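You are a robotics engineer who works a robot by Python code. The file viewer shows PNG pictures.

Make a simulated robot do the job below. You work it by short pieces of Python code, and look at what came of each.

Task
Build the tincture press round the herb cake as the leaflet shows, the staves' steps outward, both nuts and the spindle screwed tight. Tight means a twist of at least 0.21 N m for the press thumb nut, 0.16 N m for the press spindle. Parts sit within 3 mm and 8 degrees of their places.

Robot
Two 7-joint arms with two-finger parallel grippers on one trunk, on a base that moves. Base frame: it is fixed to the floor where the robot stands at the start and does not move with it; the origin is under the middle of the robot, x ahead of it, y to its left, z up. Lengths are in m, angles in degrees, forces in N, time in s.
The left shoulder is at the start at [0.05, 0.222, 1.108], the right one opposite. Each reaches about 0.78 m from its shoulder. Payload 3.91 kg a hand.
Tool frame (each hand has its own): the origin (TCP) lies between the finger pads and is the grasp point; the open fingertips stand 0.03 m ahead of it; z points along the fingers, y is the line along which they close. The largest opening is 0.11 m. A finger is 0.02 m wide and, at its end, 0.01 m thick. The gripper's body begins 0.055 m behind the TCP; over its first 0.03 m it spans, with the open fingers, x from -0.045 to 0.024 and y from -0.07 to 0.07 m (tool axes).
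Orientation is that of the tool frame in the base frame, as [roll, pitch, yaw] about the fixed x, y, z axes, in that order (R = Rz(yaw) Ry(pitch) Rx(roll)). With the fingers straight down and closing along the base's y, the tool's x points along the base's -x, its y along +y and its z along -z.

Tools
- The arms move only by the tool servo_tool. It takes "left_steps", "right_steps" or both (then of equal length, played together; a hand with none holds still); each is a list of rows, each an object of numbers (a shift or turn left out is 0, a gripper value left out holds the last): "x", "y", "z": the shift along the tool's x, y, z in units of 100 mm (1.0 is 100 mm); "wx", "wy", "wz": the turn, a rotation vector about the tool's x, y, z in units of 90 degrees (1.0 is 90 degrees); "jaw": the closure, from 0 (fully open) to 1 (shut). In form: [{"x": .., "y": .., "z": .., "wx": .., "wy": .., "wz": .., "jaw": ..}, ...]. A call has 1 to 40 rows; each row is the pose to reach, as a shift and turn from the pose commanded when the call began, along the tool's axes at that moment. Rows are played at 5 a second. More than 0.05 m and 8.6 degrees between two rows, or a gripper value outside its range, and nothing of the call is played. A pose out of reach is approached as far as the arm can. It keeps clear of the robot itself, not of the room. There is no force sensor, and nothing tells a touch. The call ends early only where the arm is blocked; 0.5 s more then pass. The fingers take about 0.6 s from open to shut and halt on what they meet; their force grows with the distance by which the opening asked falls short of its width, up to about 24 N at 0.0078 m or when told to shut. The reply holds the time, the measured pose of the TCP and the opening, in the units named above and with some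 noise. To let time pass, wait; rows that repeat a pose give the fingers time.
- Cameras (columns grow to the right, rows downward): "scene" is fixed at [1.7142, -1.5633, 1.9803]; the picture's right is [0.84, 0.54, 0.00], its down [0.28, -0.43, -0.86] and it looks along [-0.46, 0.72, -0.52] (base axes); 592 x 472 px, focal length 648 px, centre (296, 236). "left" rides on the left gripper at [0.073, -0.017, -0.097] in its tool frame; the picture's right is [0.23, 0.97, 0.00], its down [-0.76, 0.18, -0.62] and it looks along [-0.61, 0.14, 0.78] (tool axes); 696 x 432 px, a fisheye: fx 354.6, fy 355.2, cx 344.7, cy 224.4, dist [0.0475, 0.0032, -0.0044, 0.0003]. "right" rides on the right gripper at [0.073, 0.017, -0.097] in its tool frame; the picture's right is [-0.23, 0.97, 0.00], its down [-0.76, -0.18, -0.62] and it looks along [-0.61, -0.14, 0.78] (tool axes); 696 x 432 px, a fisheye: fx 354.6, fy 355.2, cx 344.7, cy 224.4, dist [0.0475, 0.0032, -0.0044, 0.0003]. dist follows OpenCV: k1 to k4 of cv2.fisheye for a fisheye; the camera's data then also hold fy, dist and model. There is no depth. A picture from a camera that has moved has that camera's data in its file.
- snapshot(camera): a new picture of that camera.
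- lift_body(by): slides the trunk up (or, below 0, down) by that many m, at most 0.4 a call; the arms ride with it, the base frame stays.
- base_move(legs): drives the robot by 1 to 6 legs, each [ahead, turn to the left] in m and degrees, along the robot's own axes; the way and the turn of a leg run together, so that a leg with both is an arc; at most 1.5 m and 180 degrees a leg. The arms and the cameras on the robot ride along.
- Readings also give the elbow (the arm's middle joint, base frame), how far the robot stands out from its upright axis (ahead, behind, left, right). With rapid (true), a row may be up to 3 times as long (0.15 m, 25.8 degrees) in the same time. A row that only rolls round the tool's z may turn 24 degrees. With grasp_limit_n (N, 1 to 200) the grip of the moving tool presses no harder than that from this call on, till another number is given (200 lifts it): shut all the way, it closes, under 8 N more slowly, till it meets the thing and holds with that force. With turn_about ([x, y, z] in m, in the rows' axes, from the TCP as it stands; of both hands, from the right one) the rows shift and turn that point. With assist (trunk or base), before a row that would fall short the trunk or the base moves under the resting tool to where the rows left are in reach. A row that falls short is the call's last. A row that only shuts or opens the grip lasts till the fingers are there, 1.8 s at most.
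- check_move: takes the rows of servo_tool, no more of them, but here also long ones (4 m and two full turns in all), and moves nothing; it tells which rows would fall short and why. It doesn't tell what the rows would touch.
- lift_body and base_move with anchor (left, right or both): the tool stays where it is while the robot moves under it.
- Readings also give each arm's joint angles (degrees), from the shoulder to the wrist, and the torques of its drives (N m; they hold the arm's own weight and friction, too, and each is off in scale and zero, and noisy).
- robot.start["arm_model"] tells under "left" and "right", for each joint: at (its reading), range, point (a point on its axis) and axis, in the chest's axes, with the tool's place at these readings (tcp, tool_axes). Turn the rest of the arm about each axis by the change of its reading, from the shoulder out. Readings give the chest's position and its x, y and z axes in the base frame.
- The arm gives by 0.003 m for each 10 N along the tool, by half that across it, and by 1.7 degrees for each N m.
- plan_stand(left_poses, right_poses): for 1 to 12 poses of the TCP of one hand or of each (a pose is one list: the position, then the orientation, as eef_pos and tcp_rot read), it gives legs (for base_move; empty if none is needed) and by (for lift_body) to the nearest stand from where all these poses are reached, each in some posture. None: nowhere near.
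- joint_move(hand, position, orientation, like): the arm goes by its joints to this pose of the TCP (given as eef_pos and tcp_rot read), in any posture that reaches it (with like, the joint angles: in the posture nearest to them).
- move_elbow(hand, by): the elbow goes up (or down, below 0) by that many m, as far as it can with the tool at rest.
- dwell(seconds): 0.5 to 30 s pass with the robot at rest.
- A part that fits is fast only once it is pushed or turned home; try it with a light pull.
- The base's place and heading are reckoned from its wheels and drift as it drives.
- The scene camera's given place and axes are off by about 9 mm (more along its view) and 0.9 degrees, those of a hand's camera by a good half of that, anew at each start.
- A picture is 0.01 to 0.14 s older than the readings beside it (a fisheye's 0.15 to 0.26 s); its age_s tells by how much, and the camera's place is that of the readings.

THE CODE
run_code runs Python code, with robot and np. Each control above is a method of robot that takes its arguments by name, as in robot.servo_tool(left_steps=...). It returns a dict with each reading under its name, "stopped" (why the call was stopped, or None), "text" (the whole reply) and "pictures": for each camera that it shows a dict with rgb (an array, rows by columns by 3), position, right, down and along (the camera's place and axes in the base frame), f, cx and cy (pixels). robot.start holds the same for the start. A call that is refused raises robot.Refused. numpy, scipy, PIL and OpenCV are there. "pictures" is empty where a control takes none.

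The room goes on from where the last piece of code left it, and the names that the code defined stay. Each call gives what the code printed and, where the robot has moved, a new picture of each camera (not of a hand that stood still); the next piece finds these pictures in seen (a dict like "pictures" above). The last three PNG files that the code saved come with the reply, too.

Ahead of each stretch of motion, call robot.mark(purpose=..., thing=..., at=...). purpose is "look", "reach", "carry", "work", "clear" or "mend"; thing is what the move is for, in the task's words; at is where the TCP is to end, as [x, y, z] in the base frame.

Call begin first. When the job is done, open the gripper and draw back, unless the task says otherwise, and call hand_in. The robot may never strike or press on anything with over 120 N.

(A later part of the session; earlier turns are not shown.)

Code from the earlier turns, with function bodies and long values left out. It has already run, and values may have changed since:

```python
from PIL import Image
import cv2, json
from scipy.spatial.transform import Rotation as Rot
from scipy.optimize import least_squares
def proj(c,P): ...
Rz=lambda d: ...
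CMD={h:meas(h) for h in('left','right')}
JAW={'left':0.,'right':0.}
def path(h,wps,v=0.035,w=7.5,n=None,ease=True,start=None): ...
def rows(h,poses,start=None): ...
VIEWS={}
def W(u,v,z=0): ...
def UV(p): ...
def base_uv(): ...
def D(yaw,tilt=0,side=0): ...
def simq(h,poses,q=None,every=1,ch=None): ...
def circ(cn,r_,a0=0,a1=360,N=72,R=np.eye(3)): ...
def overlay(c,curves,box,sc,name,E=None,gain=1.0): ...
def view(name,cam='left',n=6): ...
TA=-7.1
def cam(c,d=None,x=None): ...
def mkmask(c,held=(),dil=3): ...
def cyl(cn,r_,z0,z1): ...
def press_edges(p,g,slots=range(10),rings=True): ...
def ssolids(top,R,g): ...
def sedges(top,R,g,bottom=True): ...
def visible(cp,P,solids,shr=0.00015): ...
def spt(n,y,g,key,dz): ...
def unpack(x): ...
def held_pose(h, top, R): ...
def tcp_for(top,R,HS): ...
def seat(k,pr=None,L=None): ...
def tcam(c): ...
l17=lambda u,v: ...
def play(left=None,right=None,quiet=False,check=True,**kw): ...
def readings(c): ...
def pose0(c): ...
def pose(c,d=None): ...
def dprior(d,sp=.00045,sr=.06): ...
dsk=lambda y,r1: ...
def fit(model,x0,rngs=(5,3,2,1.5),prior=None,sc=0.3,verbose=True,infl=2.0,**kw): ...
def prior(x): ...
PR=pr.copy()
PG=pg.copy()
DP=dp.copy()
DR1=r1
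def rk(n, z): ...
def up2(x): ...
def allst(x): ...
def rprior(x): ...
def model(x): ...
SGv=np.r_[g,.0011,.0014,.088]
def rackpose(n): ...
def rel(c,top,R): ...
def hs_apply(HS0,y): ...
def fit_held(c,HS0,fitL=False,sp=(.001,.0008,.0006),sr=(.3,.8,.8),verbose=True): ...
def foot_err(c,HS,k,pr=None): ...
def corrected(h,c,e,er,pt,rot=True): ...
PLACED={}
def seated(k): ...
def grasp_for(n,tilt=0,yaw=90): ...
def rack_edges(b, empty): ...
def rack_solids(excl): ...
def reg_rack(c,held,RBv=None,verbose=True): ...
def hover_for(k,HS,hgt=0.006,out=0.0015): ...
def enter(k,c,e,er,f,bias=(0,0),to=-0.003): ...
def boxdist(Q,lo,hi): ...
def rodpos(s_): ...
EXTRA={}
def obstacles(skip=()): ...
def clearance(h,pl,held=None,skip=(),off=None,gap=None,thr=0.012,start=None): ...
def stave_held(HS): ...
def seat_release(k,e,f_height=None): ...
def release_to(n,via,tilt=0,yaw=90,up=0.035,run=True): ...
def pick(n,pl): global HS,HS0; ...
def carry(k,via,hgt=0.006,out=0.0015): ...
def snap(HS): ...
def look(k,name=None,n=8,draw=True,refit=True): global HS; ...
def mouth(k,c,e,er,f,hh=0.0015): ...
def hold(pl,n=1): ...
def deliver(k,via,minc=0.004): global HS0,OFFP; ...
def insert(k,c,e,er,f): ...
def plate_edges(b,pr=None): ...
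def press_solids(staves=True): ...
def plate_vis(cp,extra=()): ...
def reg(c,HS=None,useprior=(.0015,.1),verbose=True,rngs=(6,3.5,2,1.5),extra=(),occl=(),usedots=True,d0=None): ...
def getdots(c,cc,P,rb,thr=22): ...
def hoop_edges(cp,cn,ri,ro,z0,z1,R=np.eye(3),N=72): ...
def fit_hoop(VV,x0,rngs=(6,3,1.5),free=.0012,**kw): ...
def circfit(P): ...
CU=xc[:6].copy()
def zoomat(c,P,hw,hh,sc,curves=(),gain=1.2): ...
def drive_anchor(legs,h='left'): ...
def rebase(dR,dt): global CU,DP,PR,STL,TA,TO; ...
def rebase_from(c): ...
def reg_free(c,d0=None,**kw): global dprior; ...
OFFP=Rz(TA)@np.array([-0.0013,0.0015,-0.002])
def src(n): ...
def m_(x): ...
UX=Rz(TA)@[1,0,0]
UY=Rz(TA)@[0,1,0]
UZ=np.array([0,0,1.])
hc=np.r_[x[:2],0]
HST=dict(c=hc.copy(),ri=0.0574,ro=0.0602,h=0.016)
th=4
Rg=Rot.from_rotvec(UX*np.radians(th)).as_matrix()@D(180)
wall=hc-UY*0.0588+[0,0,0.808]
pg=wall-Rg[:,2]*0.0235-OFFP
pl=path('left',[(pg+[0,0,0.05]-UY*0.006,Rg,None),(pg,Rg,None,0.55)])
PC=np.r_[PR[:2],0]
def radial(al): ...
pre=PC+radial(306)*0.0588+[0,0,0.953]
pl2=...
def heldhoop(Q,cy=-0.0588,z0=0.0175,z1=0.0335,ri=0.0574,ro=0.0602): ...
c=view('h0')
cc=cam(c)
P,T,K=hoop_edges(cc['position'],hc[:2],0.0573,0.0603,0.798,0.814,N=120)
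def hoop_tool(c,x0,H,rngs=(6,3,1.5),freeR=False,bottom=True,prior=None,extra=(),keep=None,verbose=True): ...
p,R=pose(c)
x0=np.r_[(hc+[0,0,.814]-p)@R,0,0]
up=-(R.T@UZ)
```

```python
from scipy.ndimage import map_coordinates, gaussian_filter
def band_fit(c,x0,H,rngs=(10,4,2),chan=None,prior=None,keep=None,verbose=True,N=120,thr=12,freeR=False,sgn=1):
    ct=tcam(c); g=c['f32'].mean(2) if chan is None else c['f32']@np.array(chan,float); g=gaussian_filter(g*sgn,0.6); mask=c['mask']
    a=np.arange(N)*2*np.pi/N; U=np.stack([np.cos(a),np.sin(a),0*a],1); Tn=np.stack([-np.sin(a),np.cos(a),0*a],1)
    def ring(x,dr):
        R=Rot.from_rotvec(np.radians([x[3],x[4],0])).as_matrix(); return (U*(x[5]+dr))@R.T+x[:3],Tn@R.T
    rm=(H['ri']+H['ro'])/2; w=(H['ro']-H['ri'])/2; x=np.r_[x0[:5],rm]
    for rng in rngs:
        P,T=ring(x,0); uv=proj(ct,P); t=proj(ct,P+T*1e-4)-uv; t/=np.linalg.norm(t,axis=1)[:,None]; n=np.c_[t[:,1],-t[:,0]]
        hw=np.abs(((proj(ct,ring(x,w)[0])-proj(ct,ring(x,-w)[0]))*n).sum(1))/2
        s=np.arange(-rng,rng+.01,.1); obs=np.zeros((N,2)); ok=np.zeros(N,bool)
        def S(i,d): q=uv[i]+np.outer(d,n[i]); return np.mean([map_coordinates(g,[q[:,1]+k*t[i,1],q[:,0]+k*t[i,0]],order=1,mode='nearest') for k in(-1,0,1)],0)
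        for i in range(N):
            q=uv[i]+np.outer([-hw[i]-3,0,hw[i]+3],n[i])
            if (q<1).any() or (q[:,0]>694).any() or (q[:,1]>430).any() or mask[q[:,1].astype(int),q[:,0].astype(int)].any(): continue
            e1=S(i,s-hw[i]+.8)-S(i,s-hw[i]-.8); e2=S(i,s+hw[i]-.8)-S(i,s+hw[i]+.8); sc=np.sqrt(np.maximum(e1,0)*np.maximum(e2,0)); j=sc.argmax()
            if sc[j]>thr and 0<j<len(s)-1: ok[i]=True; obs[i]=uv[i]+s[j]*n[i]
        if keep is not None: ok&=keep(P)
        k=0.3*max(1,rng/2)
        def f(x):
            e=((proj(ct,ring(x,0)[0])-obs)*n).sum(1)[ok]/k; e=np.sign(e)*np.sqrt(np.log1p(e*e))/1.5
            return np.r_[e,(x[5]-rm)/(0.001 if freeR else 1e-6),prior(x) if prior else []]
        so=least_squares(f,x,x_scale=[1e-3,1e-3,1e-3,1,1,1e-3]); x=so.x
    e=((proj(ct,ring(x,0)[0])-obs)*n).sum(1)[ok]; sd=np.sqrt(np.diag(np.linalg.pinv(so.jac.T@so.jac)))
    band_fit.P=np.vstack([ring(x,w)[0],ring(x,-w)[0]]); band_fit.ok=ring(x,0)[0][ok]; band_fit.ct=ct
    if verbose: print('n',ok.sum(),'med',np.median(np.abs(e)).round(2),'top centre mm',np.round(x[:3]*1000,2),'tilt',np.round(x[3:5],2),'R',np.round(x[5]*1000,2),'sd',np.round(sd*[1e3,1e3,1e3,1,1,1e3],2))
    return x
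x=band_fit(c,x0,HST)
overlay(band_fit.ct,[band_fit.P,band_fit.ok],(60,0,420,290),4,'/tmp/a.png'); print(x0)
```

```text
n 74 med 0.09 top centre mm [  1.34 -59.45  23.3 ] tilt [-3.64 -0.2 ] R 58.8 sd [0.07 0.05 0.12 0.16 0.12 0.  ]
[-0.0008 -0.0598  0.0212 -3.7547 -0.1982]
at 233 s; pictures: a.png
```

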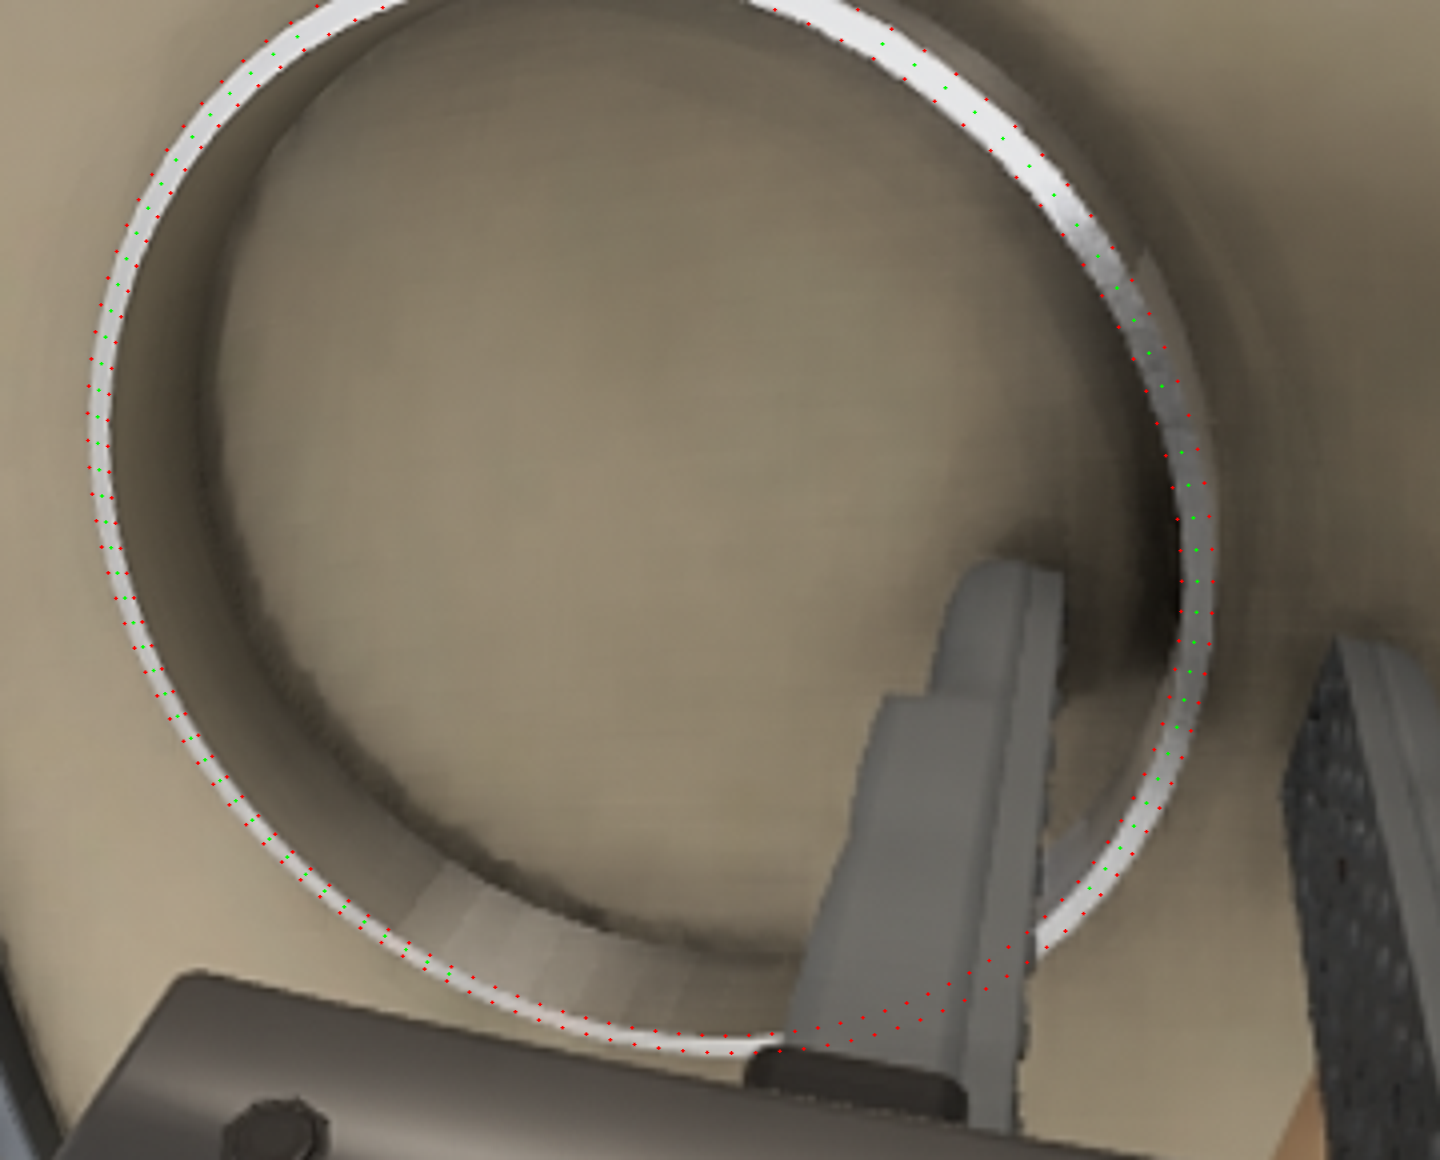

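```python
def tool_x0(c,ctr):
    p,R=pose(c); x0=np.r_[(ctr-p)@R,0,0]; up=-(R.T@UZ); x0[3]=np.degrees(np.arctan2(-up[1],np.hypot(up[0],up[2]))); x0[4]=np.degrees(np.arctan2(up[0],up[2])); return x0
A=[];Bv=[]
for nm in ('t1','t2','h0'):
    cv=VIEWS[nm]; mkmask(cv); x0=tool_x0(cv,hc+[0,0,.814])
    try: xx=band_fit(cv,x0,HST,prior=lambda x:list((x[3:5]-x0[3:5])/0.1))
    except Exception as e: print(nm,e); continue
    p,R=pose(cv); cp=cam(cv)['position']; v=p+R@xx[:3]-cp; print(nm,UV(cp),UV(cp+v),np.linalg.norm(v))
    A.append(np.c_[np.eye(3),-v]); Bv.append(cp)
s,*_=np.linalg.lstsq(np.vstack(A[-2:]),np.concatenate(Bv[-2:]),rcond=None); print(UV(s[:3]),s[3]*58.8, (np.vstack(A[-2:])@s-np.concatenate(Bv[-2:]))*1000)
```

```text
n 117 med 0.08 top centre mm [ -80.62 -343.38  233.27] tilt [ 0.03 -0.31] R 58.8 sd [0.2  0.41 0.43 0.09 0.09 0.  ]
t1 [[0.5687 0.2633 1.1446]] [[0.4648 0.6033 0.8144]] 0.48520296965286613
n 75 med 0.01 top centre mm [  13.21 -157.5   173.57] tilt [ 0.09 -0.27] R 58.8 sd [0.19 0.19 0.41 0.1  0.1  0.  ]
t2 [[0.5197 0.4669 1.0845]] [[0.4641 0.6032 0.814 ]] 0.3079529712697338
n 74 med 0.1 top centre mm [  1.36 -59.46  23.25] tilt [-3.73 -0.21] R 58.8 sd [0.05 0.04 0.09 0.08 0.07 0.  ]
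h0 [[0.5334 0.5562 0.9291]] [[0.4659 0.6026 0.8119]] 0.14298948800295314
[[0.4644 0.6037 0.8112]] 59.33674926916642 [ 0.7469 -0.806  -0.3535 -0.7469  0.806   0.3535]
at 233 s; pictures: none, as the robot has not moved
```

```python
p,R=CMD['left']; pg=p+R@np.array([0.0012,-0.0006,0.002])
j0=JAW['left']
play(left=[(pg,R,j0+0.08),(pg,R,1.0),(pg,R,1.0),(pg,R,1.0)],grasp_limit_n=200)
c=view('h1'); mkmask(c); x=band_fit(c,np.r_[0,-.0588,.018,0,0],HST)
overlay(band_fit.ct,[band_fit.P,band_fit.ok],(60,0,420,290),3,'/tmp/a.png')
```

```text
t 234.5 stopped None base [0.9286, -0.7063, 18.6] chest [0.9298, -0.7067, 1.1071]
  left [0.9846, 0.0827, 0.8307] [-176.4, -0.1, -6.9] gap 0.0025 q [80.4, 82.1, -103.6, 40.7, -74.2, 70.8, -68.6] tau [5.78, 1.9, 3.46, -1.68, 0.06, -0.39, 0.09] elb [0.8709, -0.1829, 1.0906]
  err mm (table axes) left [-0.8  0.1 -0.8] deg [-0.4  -0.1  -0.28]
n 59 med 0.08 top centre mm [ -0.79 -58.41  17.45] tilt [-0.19 -0.19] R 58.8 sd [0.05 0.09 0.16 0.15 0.16 0.  ]
at 235 s; pictures: scene, left, a.png
```

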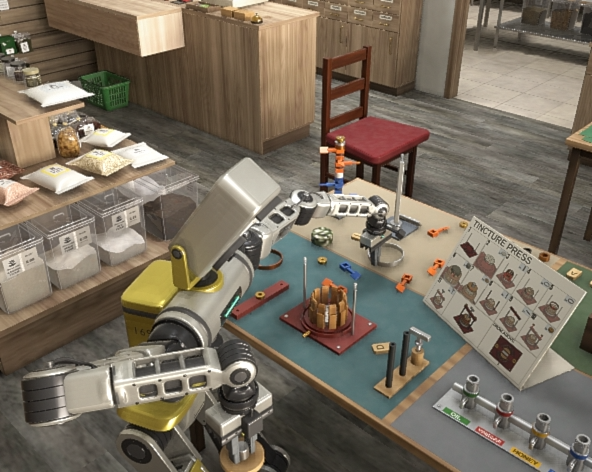

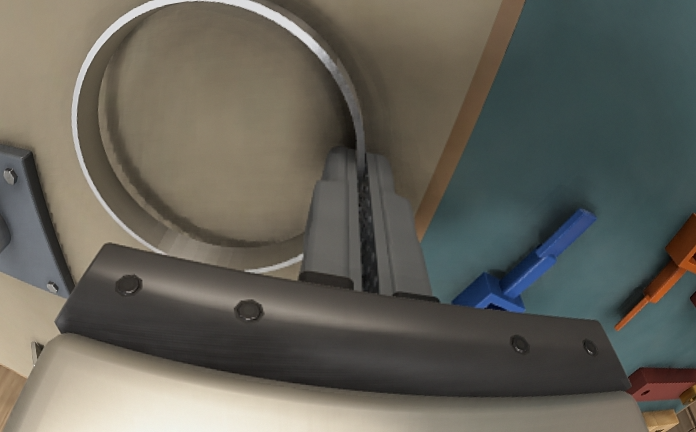

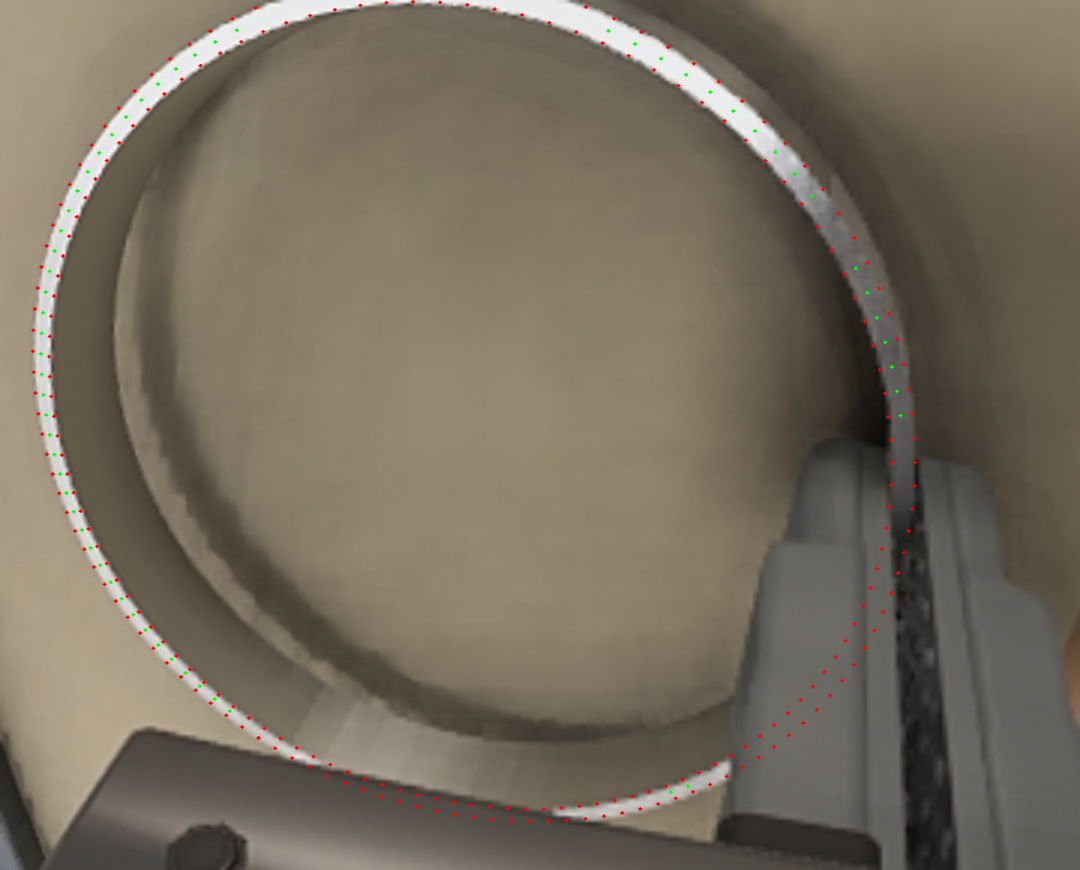

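```python
xh=x.copy()
def tcp_for(ctr_top,R,xt): return ctr_top-R@xt[:3]-OFFP
p,R=CMD['left']
pre=tcp_for(PC+[0,0,0.925],D(234),xh)
wps=[(p+[0,0,0.035]-UY*0.006,R,1,0.7),(W(0.50,0.41,0.945),D(194),1),(tcp_for(W(0.553,0.30,0.945),D(220),xh),D(220),1),(tcp_for(PC+UY*0.01+[0,0,0.936],D(232),xh),D(232),1,0.8),(pre,D(234),1,0.4)]
pl=path('left',wps)
simq('left',pl,every=3)
m=clearance('left',pl,held=heldhoop,thr=0.04,gap=0.003)
assert m>0.006
robot.mark(purpose='carry',thing='steel hoop',at=[float(v) for v in pre])
play(left=hold(pl,2)); c=view('h2'); mkmask(c); x=band_fit(c,xh,HST)
overlay(band_fit.ct,[band_fit.ok],(0,0,696,432),2,'/tmp/a.png')
```

```text
0 [  83.   84. -102.   44.  -78.   73.  -66.] err 0.0 0.0 elbow uv [0.37 0.26 1.1 ]
3 [ 92.  95. -94.  66. -91.  87. -47.] err 0.0 0.0 elbow uv [0.32 0.24 1.11]
6 [ 95. 104. -88.  95. -91.  97. -18.] err 0.0 0.0 elbow uv [0.28 0.22 1.1 ]
9 [ 96. 101. -86. 113. -87.  99.  18.] err 0.0 0.0 elbow uv [0.29 0.23 1.1 ]
12 [ 96.  97. -86. 129. -84.  99.  51.] err 0.0 0.0 elbow uv [0.31 0.24 1.11]
15 [ 95.  93. -87. 138. -84.  96.  73.] err 0.0 0.0 elbow uv [0.33 0.24 1.11]
16 [ 95.  93. -88. 139. -85.  95.  74.] err 0.0 0.0 elbow uv [0.33 0.24 1.11]
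rows 17 clearance: {'rod-1': (27.3, 'held', 16), 'rod1': (23.8, 'F+', 13), 'st5': (12.9, 'held', 16), 'st0': (13.1, 'held', 16), 'st4': (13.3, 'held', 16), 'st3': (13.6, 'held', 16), 'st2': (13.7, 'held', 16), 'st1': (13.4, 'held', 16), 'st9': (12.5, 'f-', 16), 'st8': (12.5, 'held', 16), 'st6': (12.5, 'held', 16), 'st7': (12.4, 'held', 16)}
t 238.4 stopped None base [0.9286, -0.7063, 18.6] chest [0.9305, -0.7065, 1.1075]
  left [1.0764, -0.3072, 0.9452] [179.7, -0.1, 47.5] gap 0.0025 q [94.7, 94.2, -87.5, 139.1, -84.8, 94.6, 74.0] tau [4.56, 0.4, 4.51, -1.12, -0.05, -0.03, 0.02] elb [0.8107, -0.1983, 1.1081]
  err mm (table axes) left [-2.   1.5  0.7] deg [-0.1  -0.3   0.12]
n 54 med 0.07 top centre mm [ -0.78 -58.43  17.24] tilt [-0.32 -0.29] R 58.8 sd [0.07 0.1  0.39 0.35 0.2  0.  ]
at 238 s; pictures: scene, left, a.png
```

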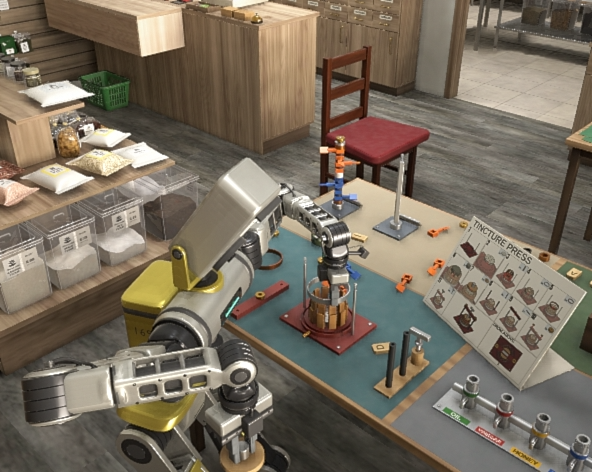

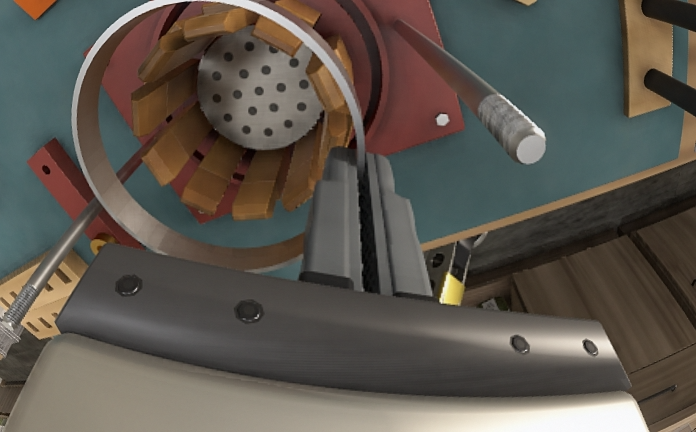

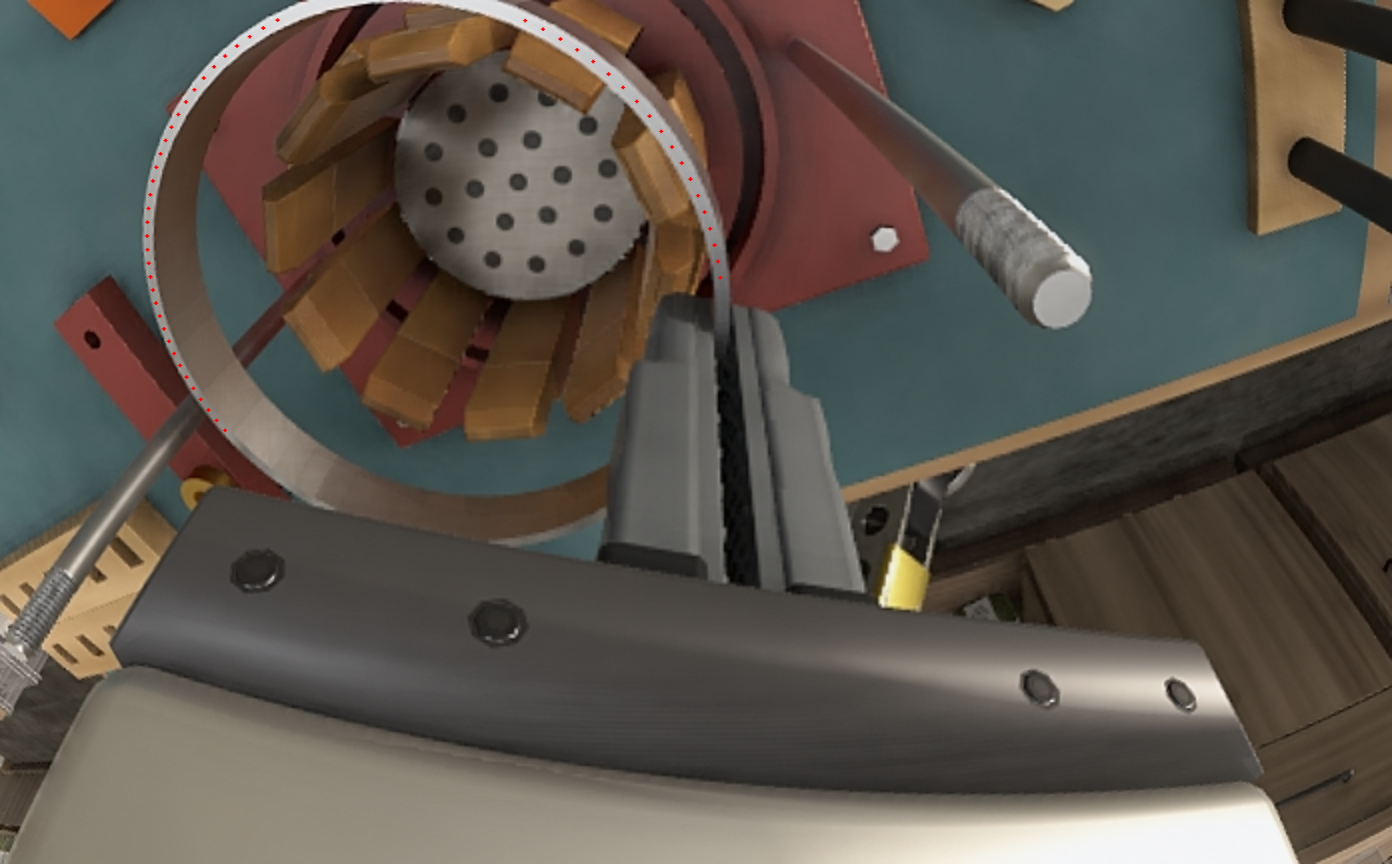

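```python
def mask_hoop(c,x,H,m=3):
    ct=tcam(c); a=np.linspace(0,2*np.pi,73); R=Rot.from_rotvec(np.radians([x[3],x[4],0])).as_matrix(); M=np.zeros((432,696),np.uint8)
    for a0,a1 in zip(a,a[1:]):
        P=np.array([[r*np.cos(t),r*np.sin(t),z] for r in(H['ri'],H['ro']) for t in(a0,a1) for z in(0,H['h'])])@R.T+x[:3]
        cv2.fillConvexPoly(M,cv2.convexHull(np.round(proj(ct,P)).astype(np.int32)),1)
    return cv2.dilate(M,np.ones((2*m+1,2*m+1),np.uint8))
def reg2(c,M=None,d0=None,prior=(.0015,.1),staves=True,dots=True,occl=(),verbose=True,rngs=(5,3,2,1.5),zmin=0):
    mkmask(c)
    if M is not None: c['mask']=(c['mask']|M.astype(c['mask'].dtype))
    d0=np.zeros(6) if d0 is None else d0; cc=cam(c,d0)
    sol_=[cyl(DP,0.0405,DP[2]-.012,DP[2])]+[cyl(rodpos(s_),.0045,.81,.985) for s_ in(-1,1)]+sum([ssolids(*v,SGv) for v in PLACED.values()],[])+list(occl)
    P,T=press_edges(PR,PG,slots=[]); vis=visible(cc['position'],P,sol_,shr=-0.0015); P,T=P[vis],T[vis]
    P2,T2=plate_vis(cc['position'],occl); v2=visible(cc['position'],P2,sol_,shr=-0.0015); P,T=np.vstack([P,P2[v2]]),np.vstack([T,T2[v2]])
    if staves:
        for k,v in PLACED.items():
            Ps,Ts=sedges(*v,SGv,bottom=False); vs=visible(cc['position'],Ps,sol_,shr=0.0003)&(Ps[:,2]>max(.826,zmin)); P,T=np.vstack([P,Ps[vs]]),np.vstack([T,Ts[vs]])
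    d=fit(lambda d:[(cam(c,d),P,T)],d0,rngs=rngs,prior=lambda d:dprior(d,*prior),verbose=verbose and not dots)
    if dots:
        Pd=dsk(DP,DR1); vd=visible(cc['position'],Pd+[0,0,.002],sol_[1:],shr=-0.004); uv=np.clip(proj(cam(c,d),Pd).astype(int),0,[695,431]); vd&=cv2.dilate(c['mask'],np.ones((9,9),np.uint8))[uv[:,1],uv[:,0]]==0
        rb=int(round(0.0026*355/np.linalg.norm(cc['position']-DP[:3])))+3; Pd=Pd[vd]
        o=getdots(c,cam(c,d),Pd,rb) if vd.sum() else np.zeros((0,2)); k=np.isfinite(o[:,0]); Pd,o=Pd[k],o[k]
        def pr_(d):
            e=((proj(cam(c,d),Pd)-o).ravel()/0.4) if len(o) else np.zeros(0); return dprior(d,*prior)+list(np.sign(e)*np.sqrt(np.log1p(e*e)))
        d=fit(lambda d:[(cam(c,d),P,T)],d,rngs=(1.5,),prior=pr_,verbose=verbose)
        if verbose and len(o): print('dots',len(o),np.median(o-proj(cam(c,d),Pd),0).round(2))
    c['d']=d; reg2.P=P
    if verbose: print('reg d mm',np.round(d[:3]@Rz(TA)*1000,2),np.round(np.degrees(d[3:])@Rz(TA),2),'sd',np.round(fit.sd[:3]*1000,2))
    return d
xh2=(xh*2+x)/3
Mh=mask_hoop(c,xh2,HST)
for st in (False,True):
    d=reg2(c,Mh,staves=st,prior=(.002,.2))
    p,R=pose(c); top=p+R@xh2[:3]; ax=-(R@Rot.from_rotvec(np.radians([xh2[3],xh2[4],0])).as_matrix())[:,2]
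    print('hoop top rel. press mm',np.round((top-PC)@Rz(TA)*1000,2),'axis tilt',np.round(np.degrees(ax@Rz(TA))[:2],2),'tcp z',p[2])
overlay(cam(c),[reg2.P],(100,0,480,240),4,'/tmp/a.png',gain=1.3)
for k,(t,Rr) in sorted(PLACED.items()): print(k,np.round((t-PC)@Rz(TA+36*k)*1000,1))
```

```text
n 62 med res 0.147 inl 0.98
dots 16 [-0.02  0.  ]
reg d mm [-0.93  1.46 -1.29] [ 0.07  0.1  -0.14] sd [0.21 0.3  0.21]
hoop top rel. press mm [ -1.19   1.34 925.86] axis tilt [-0.25  0.35] tcp z 0.9434220962211823
n 581 med res 0.46 inl 0.63
dots 16 [-0.27 -0.1 ]
reg d mm [-0.92  1.95 -0.56] [-0.06  0.04 -0.13] sd [0.09 0.09 0.12]
hoop top rel. press mm [ -1.16   1.79 926.46] axis tilt [-0.32  0.49] tcp z 0.944157909846163
0 [ 46.3  -0.2 900. ]
1 [ 46.3  -0.2 900. ]
2 [ 46.3  -0.2 900. ]
3 [ 46.3  -0.2 900. ]
4 [ 46.3  -0.2 900. ]
5 [ 46.3  -0.2 900. ]
6 [ 46.3  -0.2 900. ]
7 [ 46.3  -0.2 900. ]
8 [ 46.3  -0.2 900. ]
9 [ 46.3  -0.2 900. ]
at 238 s; pictures: a.png
```

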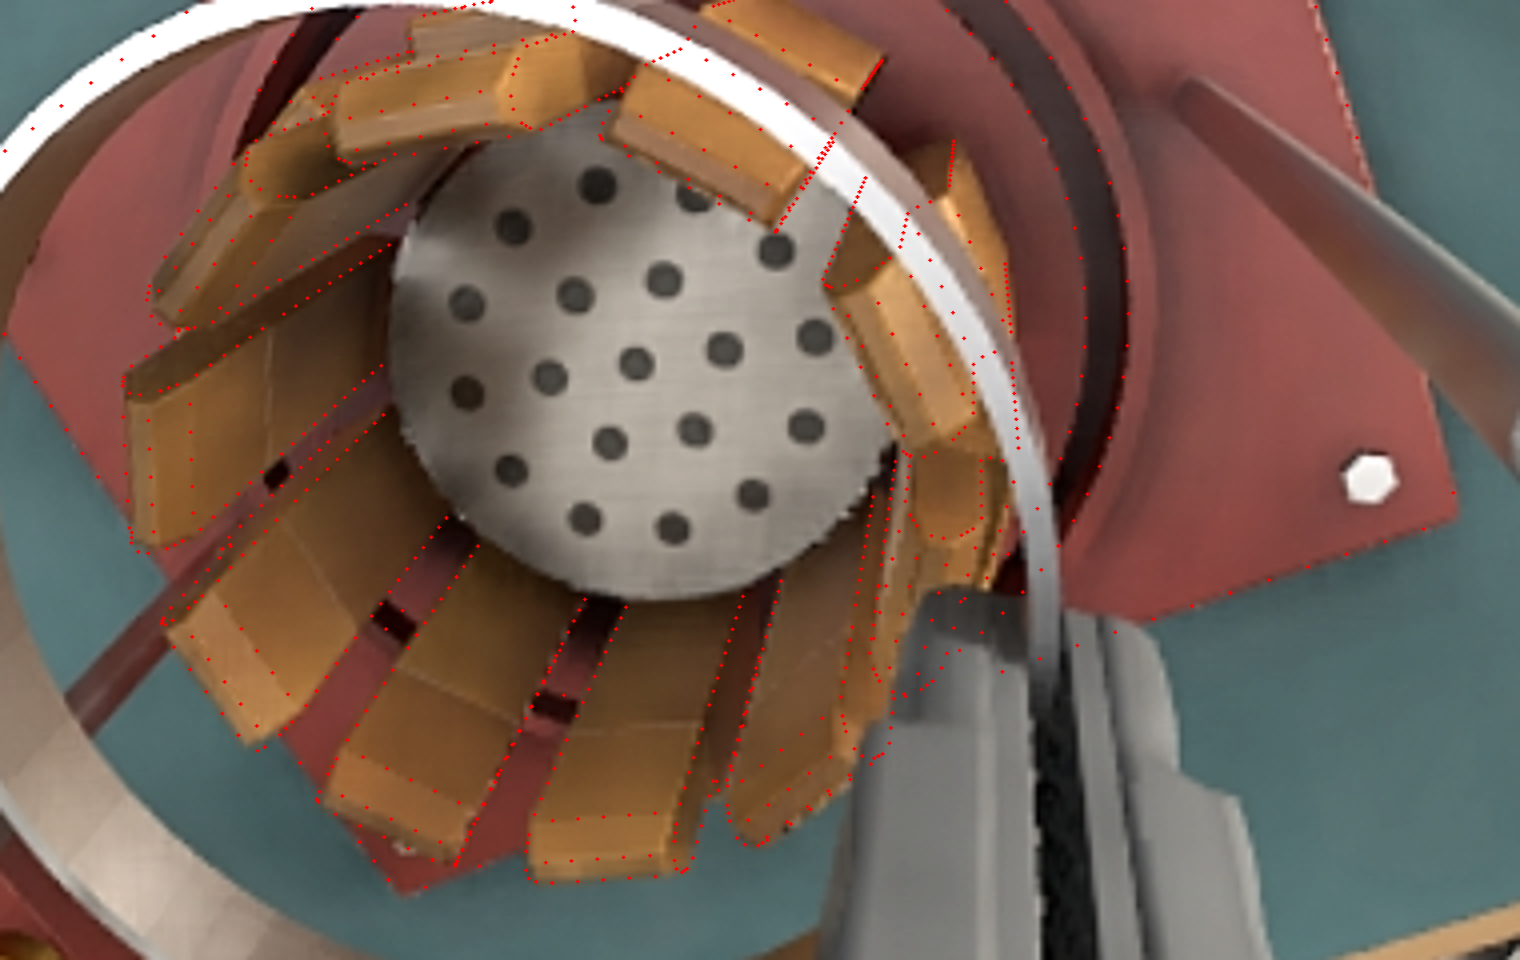

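```python
e=Rz(TA)@np.array([-1.18,1.55,0])/1000; p,R=pose(c); top=p+R@xh2[:3]
# wanted axis: far side up by 1 deg -> axis leans toward the pinch
axw=UZ+radial(324)*np.radians(1.0); axn=UZ+Rz(TA)@np.radians([-0.28,0.42,0]); er=np.cross(axw,axn)
dz=0.9438-0.9315
mid=top-[0,0,0.008]
pn,Rn=corrected('left',c,e+[0,0,dz+0.0585*np.radians(-1.0-0.5)],er,mid)
print((pn-CMD['left'][0])@Rz(TA)*1000)
pn[2]=CMD['left'][0][2]-dz
pl=path('left',[(pn+[0,0,0.006],Rn,1,0.3),(pn,Rn,1,0.25)])
play(left=hold(pl,2)); c=view('h3'); mkmask(c); x=band_fit(c,xh,HST)
for st in (False,True):
    d=reg2(c,Mh,staves=st,prior=(.002,.2))
    p,R=pose(c); top=p+R@xh2[:3]; ax=-(R@Rot.from_rotvec(np.radians([xh2[3],xh2[4],0])).as_matrix())[:,2]
    print('hoop mid rel. press mm',np.round((top-ax*0.008-PC)@Rz(TA)*1000,2),'axis tilt',np.round(np.degrees(ax@Rz(TA))[:2],2),'tcp z',p[2])
```

```text
[  1.6523  -1.9913 -12.2742]
t 239.7 stopped None base [0.9286, -0.7063, 18.6] chest [0.9306, -0.7064, 1.1075]
  left [1.0798, -0.3093, 0.9315] [-179.1, -0.2, 47.5] gap 0.0025 q [92.8, 92.6, -88.9, 139.3, -87.7, 93.5, 75.6] tau [4.7, -0.17, 4.47, -0.93, -0.06, 0.02, 0.06] elb [0.8173, -0.1952, 1.1088]
  err mm (table axes) left [-0.   1.8 -0.7] deg [-0.32 -0.48  0.12]
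n 54 med 0.05 top centre mm [ -0.79 -58.43  17.29] tilt [-0.3  -0.29] R 58.8 sd [0.07 0.1  0.4  0.36 0.2  0.  ]
n 53 med res 0.155 inl 1.0
dots 15 [ 0.01 -0.02]
reg d mm [-0.95  1.74 -0.09] [ 0.11  0.02 -0.02] sd [0.24 0.31 0.21]
hoop mid rel. press mm [  1.25   0.03 906.82] axis tilt [ 0.56 -0.55] tcp z 0.9311733135319734
n 589 med res 0.453 inl 0.65
dots 15 [-0.18 -0.1 ]
reg d mm [-0.69  2.36  0.64] [-0.06  0.03  0.1 ] sd [0.08 0.07 0.1 ]
hoop mid rel. press mm [  1.44   0.48 907.46] axis tilt [ 0.57 -0.38] tcp z 0.9319036699987103
at 240 s; pictures: scene, left
```

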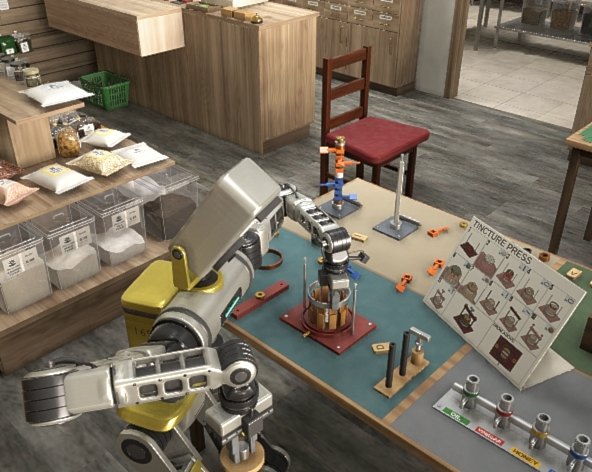

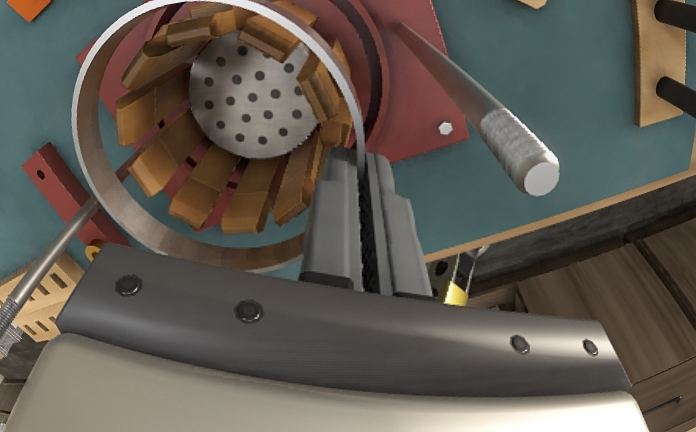

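```python
def hoop_err(name,xt,H,M):
    c=view(name); out=[]
    for st in (False,True):
        reg2(c,M,staves=st,prior=(.002,.2),verbose=False)
        p,R=pose(c); top=p+R@xt[:3]; ax=-(R@Rot.from_rotvec(np.radians([xt[3],xt[4],0])).as_matrix())[:,2]
        print('hoop mid rel. press mm',np.round((top-ax*0.008-PC)@Rz(TA)*1000,2),'axis tilt',np.round(np.degrees(ax@Rz(TA))[:2],2),'tcp z',round(p[2],4)); out.append(np.r_[top-ax*0.008-PC,ax,p[2]])
    return c,np.mean(out,0)
p,R=CMD['left']; pn=p+Rz(TA)@np.array([-1.3,-0.25,0])/1000
play(left=[(pn,R,1.0)]*2); c,o=hoop_err('h4',xh2,HST,Mh)
```

```text
t 240.2 stopped None base [0.9286, -0.7063, 18.6] chest [0.9305, -0.7065, 1.1075]
  left [1.0768, -0.3092, 0.9308] [-179.1, -0.3, 47.5] gap 0.0025 q [92.8, 93.0, -88.9, 139.5, -87.7, 93.4, 75.4] tau [4.27, 0.21, 4.38, -0.94, -0.06, 0.04, 0.07] elb [0.8144, -0.1941, 1.1083]
  err mm (table axes) left [-1.7  1.8 -1.4] deg [-0.24 -0.54  0.12]
hoop mid rel. press mm [  0.56   0.04 906.8 ] axis tilt [ 0.5  -0.59] tcp z 0.9312
hoop mid rel. press mm [  0.85   0.5  907.53] axis tilt [ 0.57 -0.42] tcp z 0.932
at 240 s; pictures: scene
```

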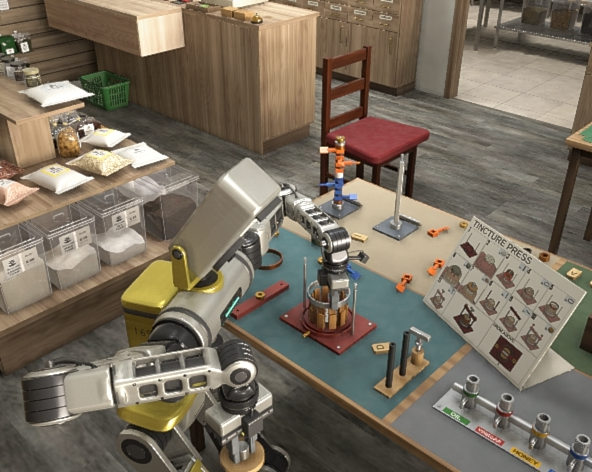

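```python
p,R=CMD['left']
robot.mark(purpose='clear',thing='steel hoop',at=[float(v) for v in p])
play(left=[(p,R,0.68)]*3); c=view('h5')
Image.fromarray(np.clip(c['f32']*1.2,0,255).astype(np.uint8)).resize((1392,864),Image.LANCZOS).save('/tmp/a.png')
s=view('sc','scene',n=8); Image.fromarray(np.clip(s['f32'],0,255).astype(np.uint8)).crop((270,240,390,370)).resize((960,1040),Image.BICUBIC).save('/tmp/b.png')
```

```text
t 241.2 stopped None base [0.9286, -0.7063, 18.6] chest [0.9306, -0.7065, 1.1075]
  left [1.077, -0.3094, 0.9311] [-179.2, -0.3, 47.6] gap 0.0356 q [92.8, 93.1, -88.9, 139.7, -87.7, 93.5, 75.5] tau [4.23, -0.36, 4.17, -1.01, -0.08, -0.08, 0.05] elb [0.8144, -0.1941, 1.1083]
  err mm (table axes) left [-1.5  1.6 -1.1] deg [-0.29 -0.62  0.22]
at 242 s; pictures: scene, left, a.png, b.png
```

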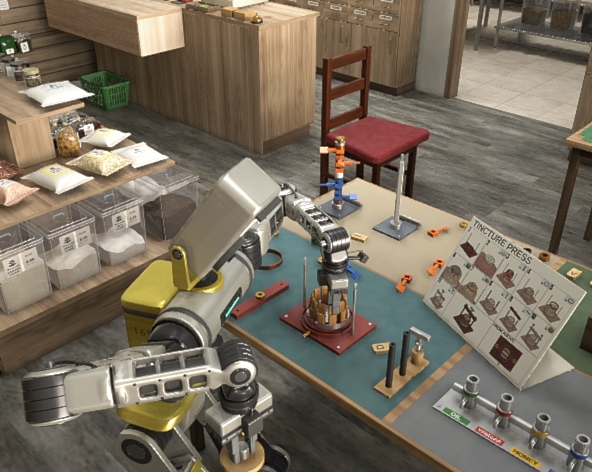

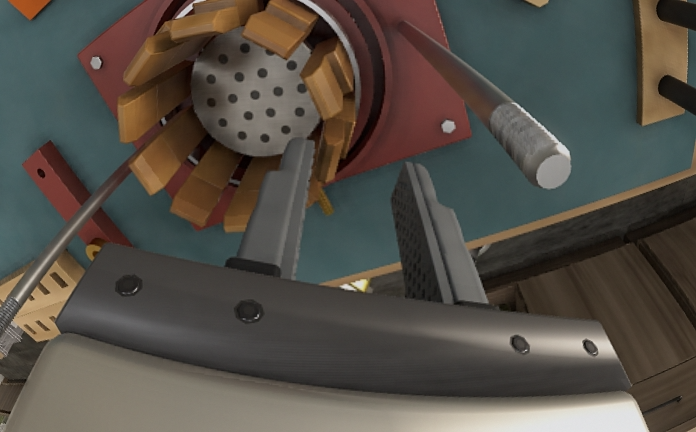

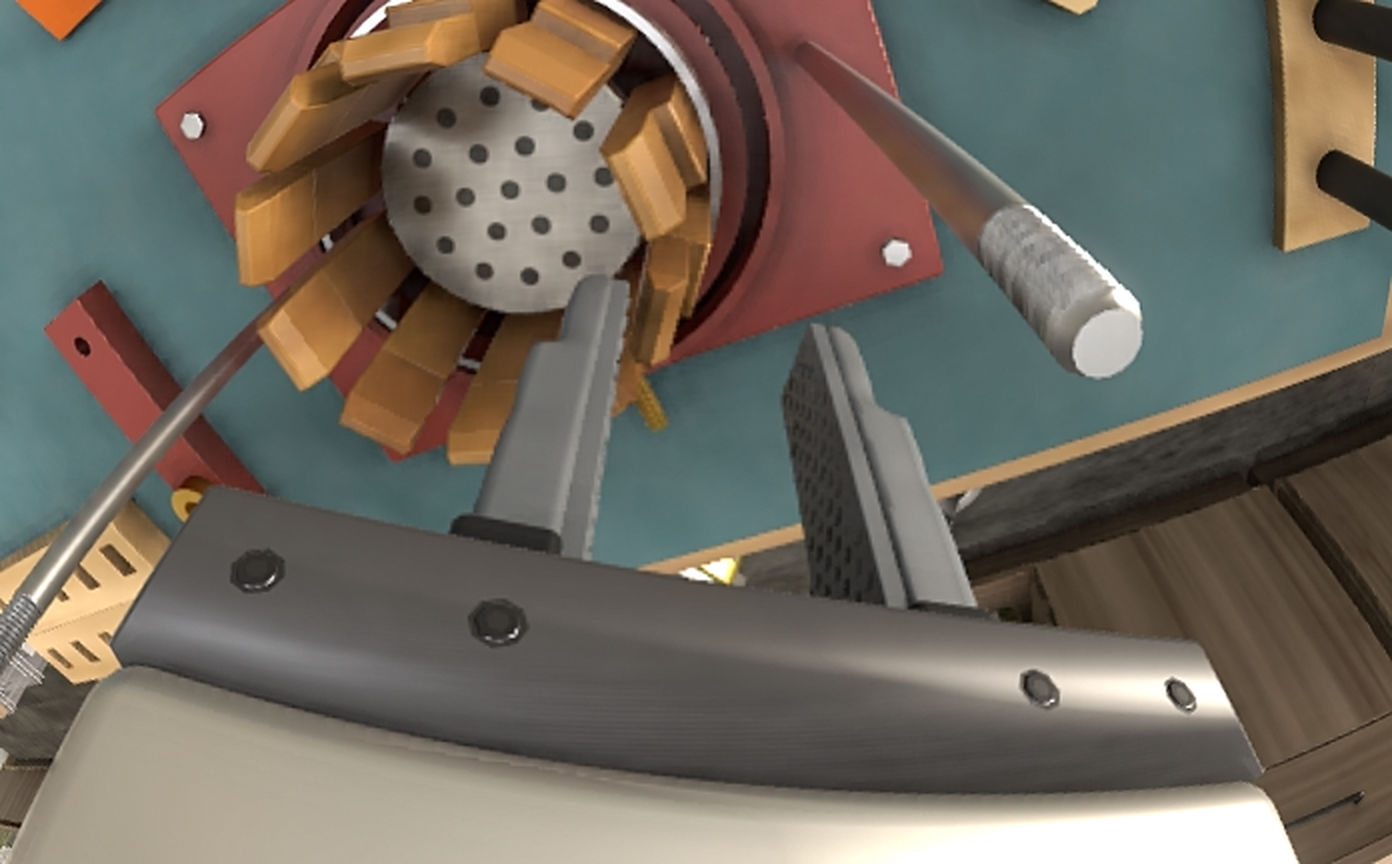

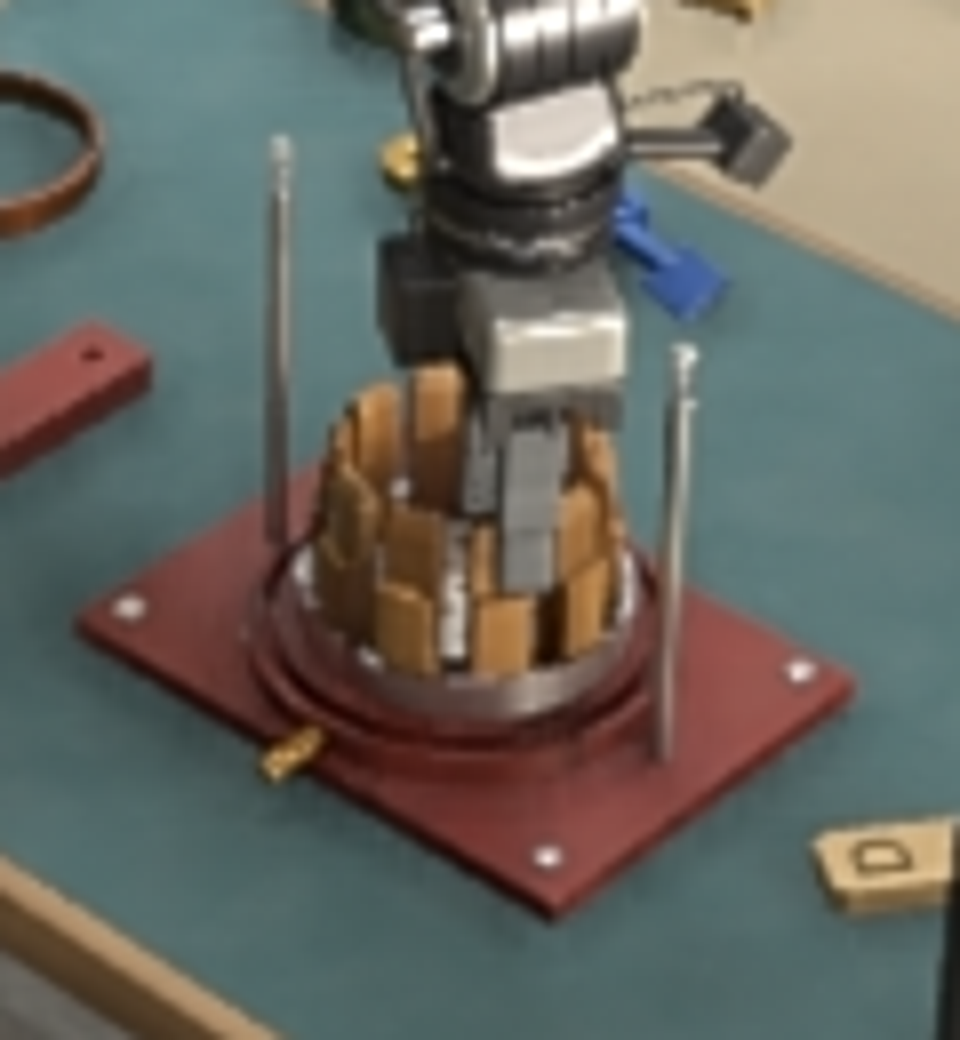

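```python
HOOPS=[]
def ringmask(c,ctr_top,H,m=3):
    x=tool_x0(c,ctr_top); return mask_hoop(c,x,H,m)
M=ringmask(c,PC+[0,0,.840],HST)
reg2(c,M,staves=False,prior=(.002,.2)); mkmask(c)
x0=tool_x0(c,PC+[0,0,.840]); cc=cam(c)
sol_=sum([ssolids(*v,SGv) for v in PLACED.values()],[])
p,R=pose(c)
x=band_fit(c,x0,HST,rngs=(4,2),keep=lambda P:visible(cc['position'],P@R.T+p,sol_,shr=-0.0008),prior=lambda x:list((x[3:5]-x0[3:5])/1.0)+list((x[:2]-x0[:2])/0.0006),N=240)
print((p+R@x[:3]-PC)@Rz(TA)*1000, x[3:5]-x0[3:5])
overlay(band_fit.ct,[band_fit.P,band_fit.ok],(100,0,420,240),4,'/tmp/a.png',gain=1.3)
print(UV(np.r_[CU[:2],0]), base_uv())
```

```text
n 77 med res 0.143 inl 0.97
dots 14 [ 0.01 -0.01]
reg d mm [-1.19  1.19 -0.28] [ 0.15  0.11 -0.12] sd [0.2  0.24 0.2 ]
n 51 med 0.09 top centre mm [  0.68 -57.82  92.58] tilt [-0.57 -0.22] R 58.8 sd [0.12 0.09 0.42 0.52 0.34 0.  ]
[ -0.1194   1.246  839.6676] [0.5368 0.169 ]
[[0.1854 0.309  0.    ]] [ 0.5007 -0.2486 25.2202]
at 242 s; pictures: a.png
```

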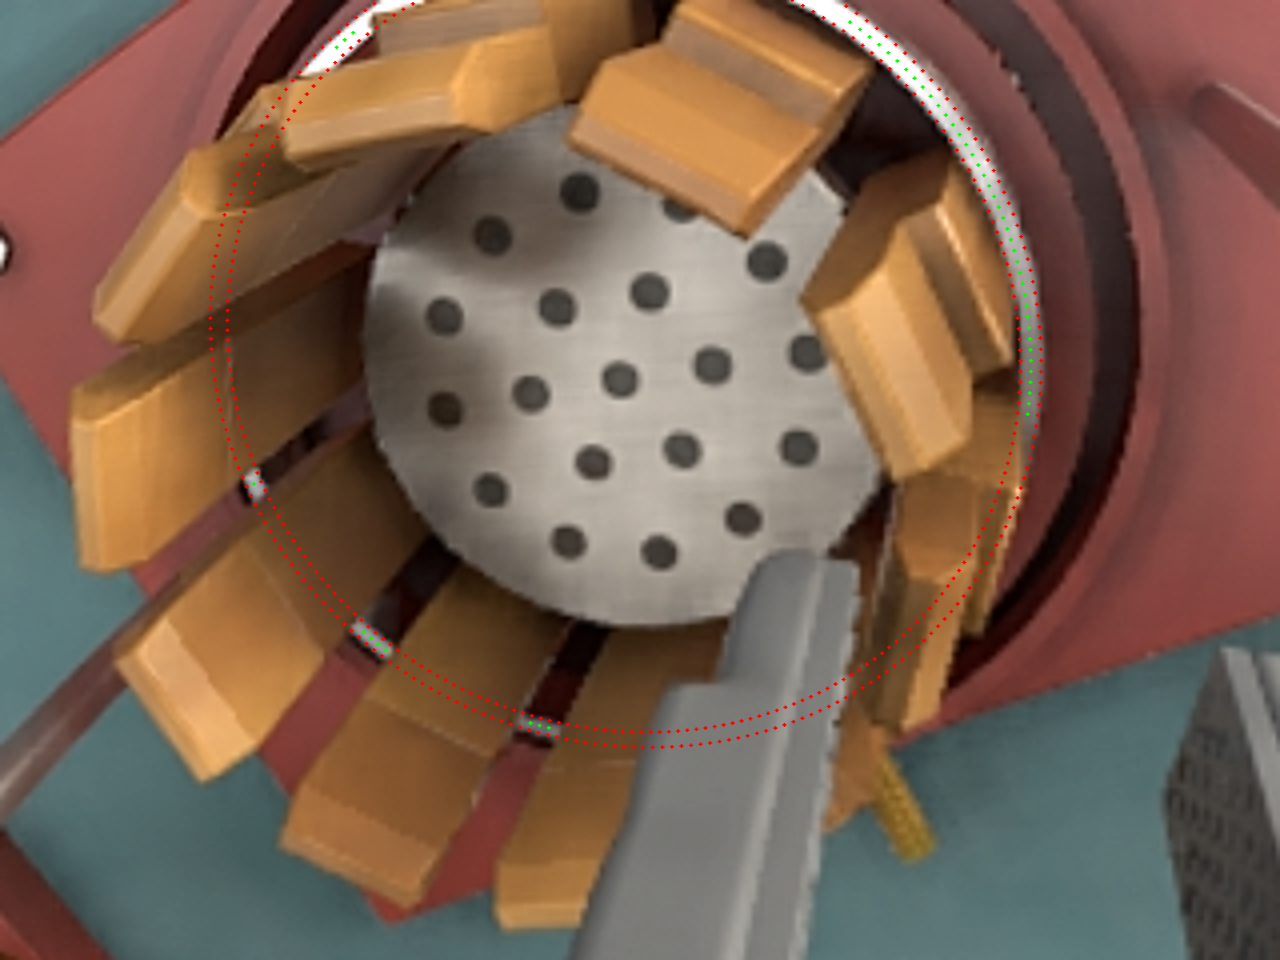

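```python
HCU=dict(ri=0.0529,ro=0.0557,h=0.016); cu=np.r_[CU[:2],0]
EXTRA['steel']=(circ(PC+[0,0,.838],0.0588,N=60)[0],0.002)
Rg=D(228); pg=cu+radial(318)*0.0543+[0,0,0.8135+0.0195]-OFFP
p,R=CMD['left']
pl=path('left',[(p+[0,0,0.022]+UY*0.012,D(233),None,0.6),(W(0.555,0.27,0.965),D(232),None),(W(0.46,0.315,0.96),D(230),None),(W(0.31,0.30,0.925),D(228),None),(pg+[0,0,0.04]+UX*0.006,Rg,0.72),(pg,Rg,0.72,0.55)])
simq('left',pl,every=3)
m=clearance('left',pl,thr=0.04); assert m>0.001
print(robot.check_move(left_steps=rows('left',pl))['text'])
```

```text
0 [ 94.  93. -87. 139. -85.  95.  74.] err 0.0 0.0 elbow uv [0.33 0.25 1.11]
3 [ 96. 102. -85. 127. -84.  99.  53.] err 0.0 0.0 elbow uv [0.29 0.22 1.1 ]
6 [ 96. 114. -85. 117. -87. 101.  29.] err 0.0 0.0 elbow uv [0.24 0.19 1.1 ]
9 [ 97. 130. -85. 117. -89. 100.  11.] err 0.0 0.0 elbow uv [0.19 0.12 1.09]
12 [ 97. 144. -89. 113. -93.  97.  -9.] err 0.0 0.0 elbow uv [0.17 0.05 1.08]
15 [  33.  142. -107.  109.  -41.   34.  -46.] err 0.0 0.0 elbow uv [0.26 0.1  1.29]
18 [  35.  136. -112.  106.  -42.   29.  -45.] err 0.0 0.0 elbow uv [0.25 0.12 1.27]
rows 19 clearance: {'rod1': (16.9, 'F+', 2), 'st0': (9.4, 'f-', 0), 'st3': (31.1, 'f-', 3), 'st2': (29.5, 'f-', 2), 'st1': (28.0, 'f-', 2), 'st9': (4.5, 'f-', 0), 'st8': (9.9, 'f-', 0), 'st7': (30.6, 'f-', 0)}
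every row is in reach
at 242 s; pictures: scene
```

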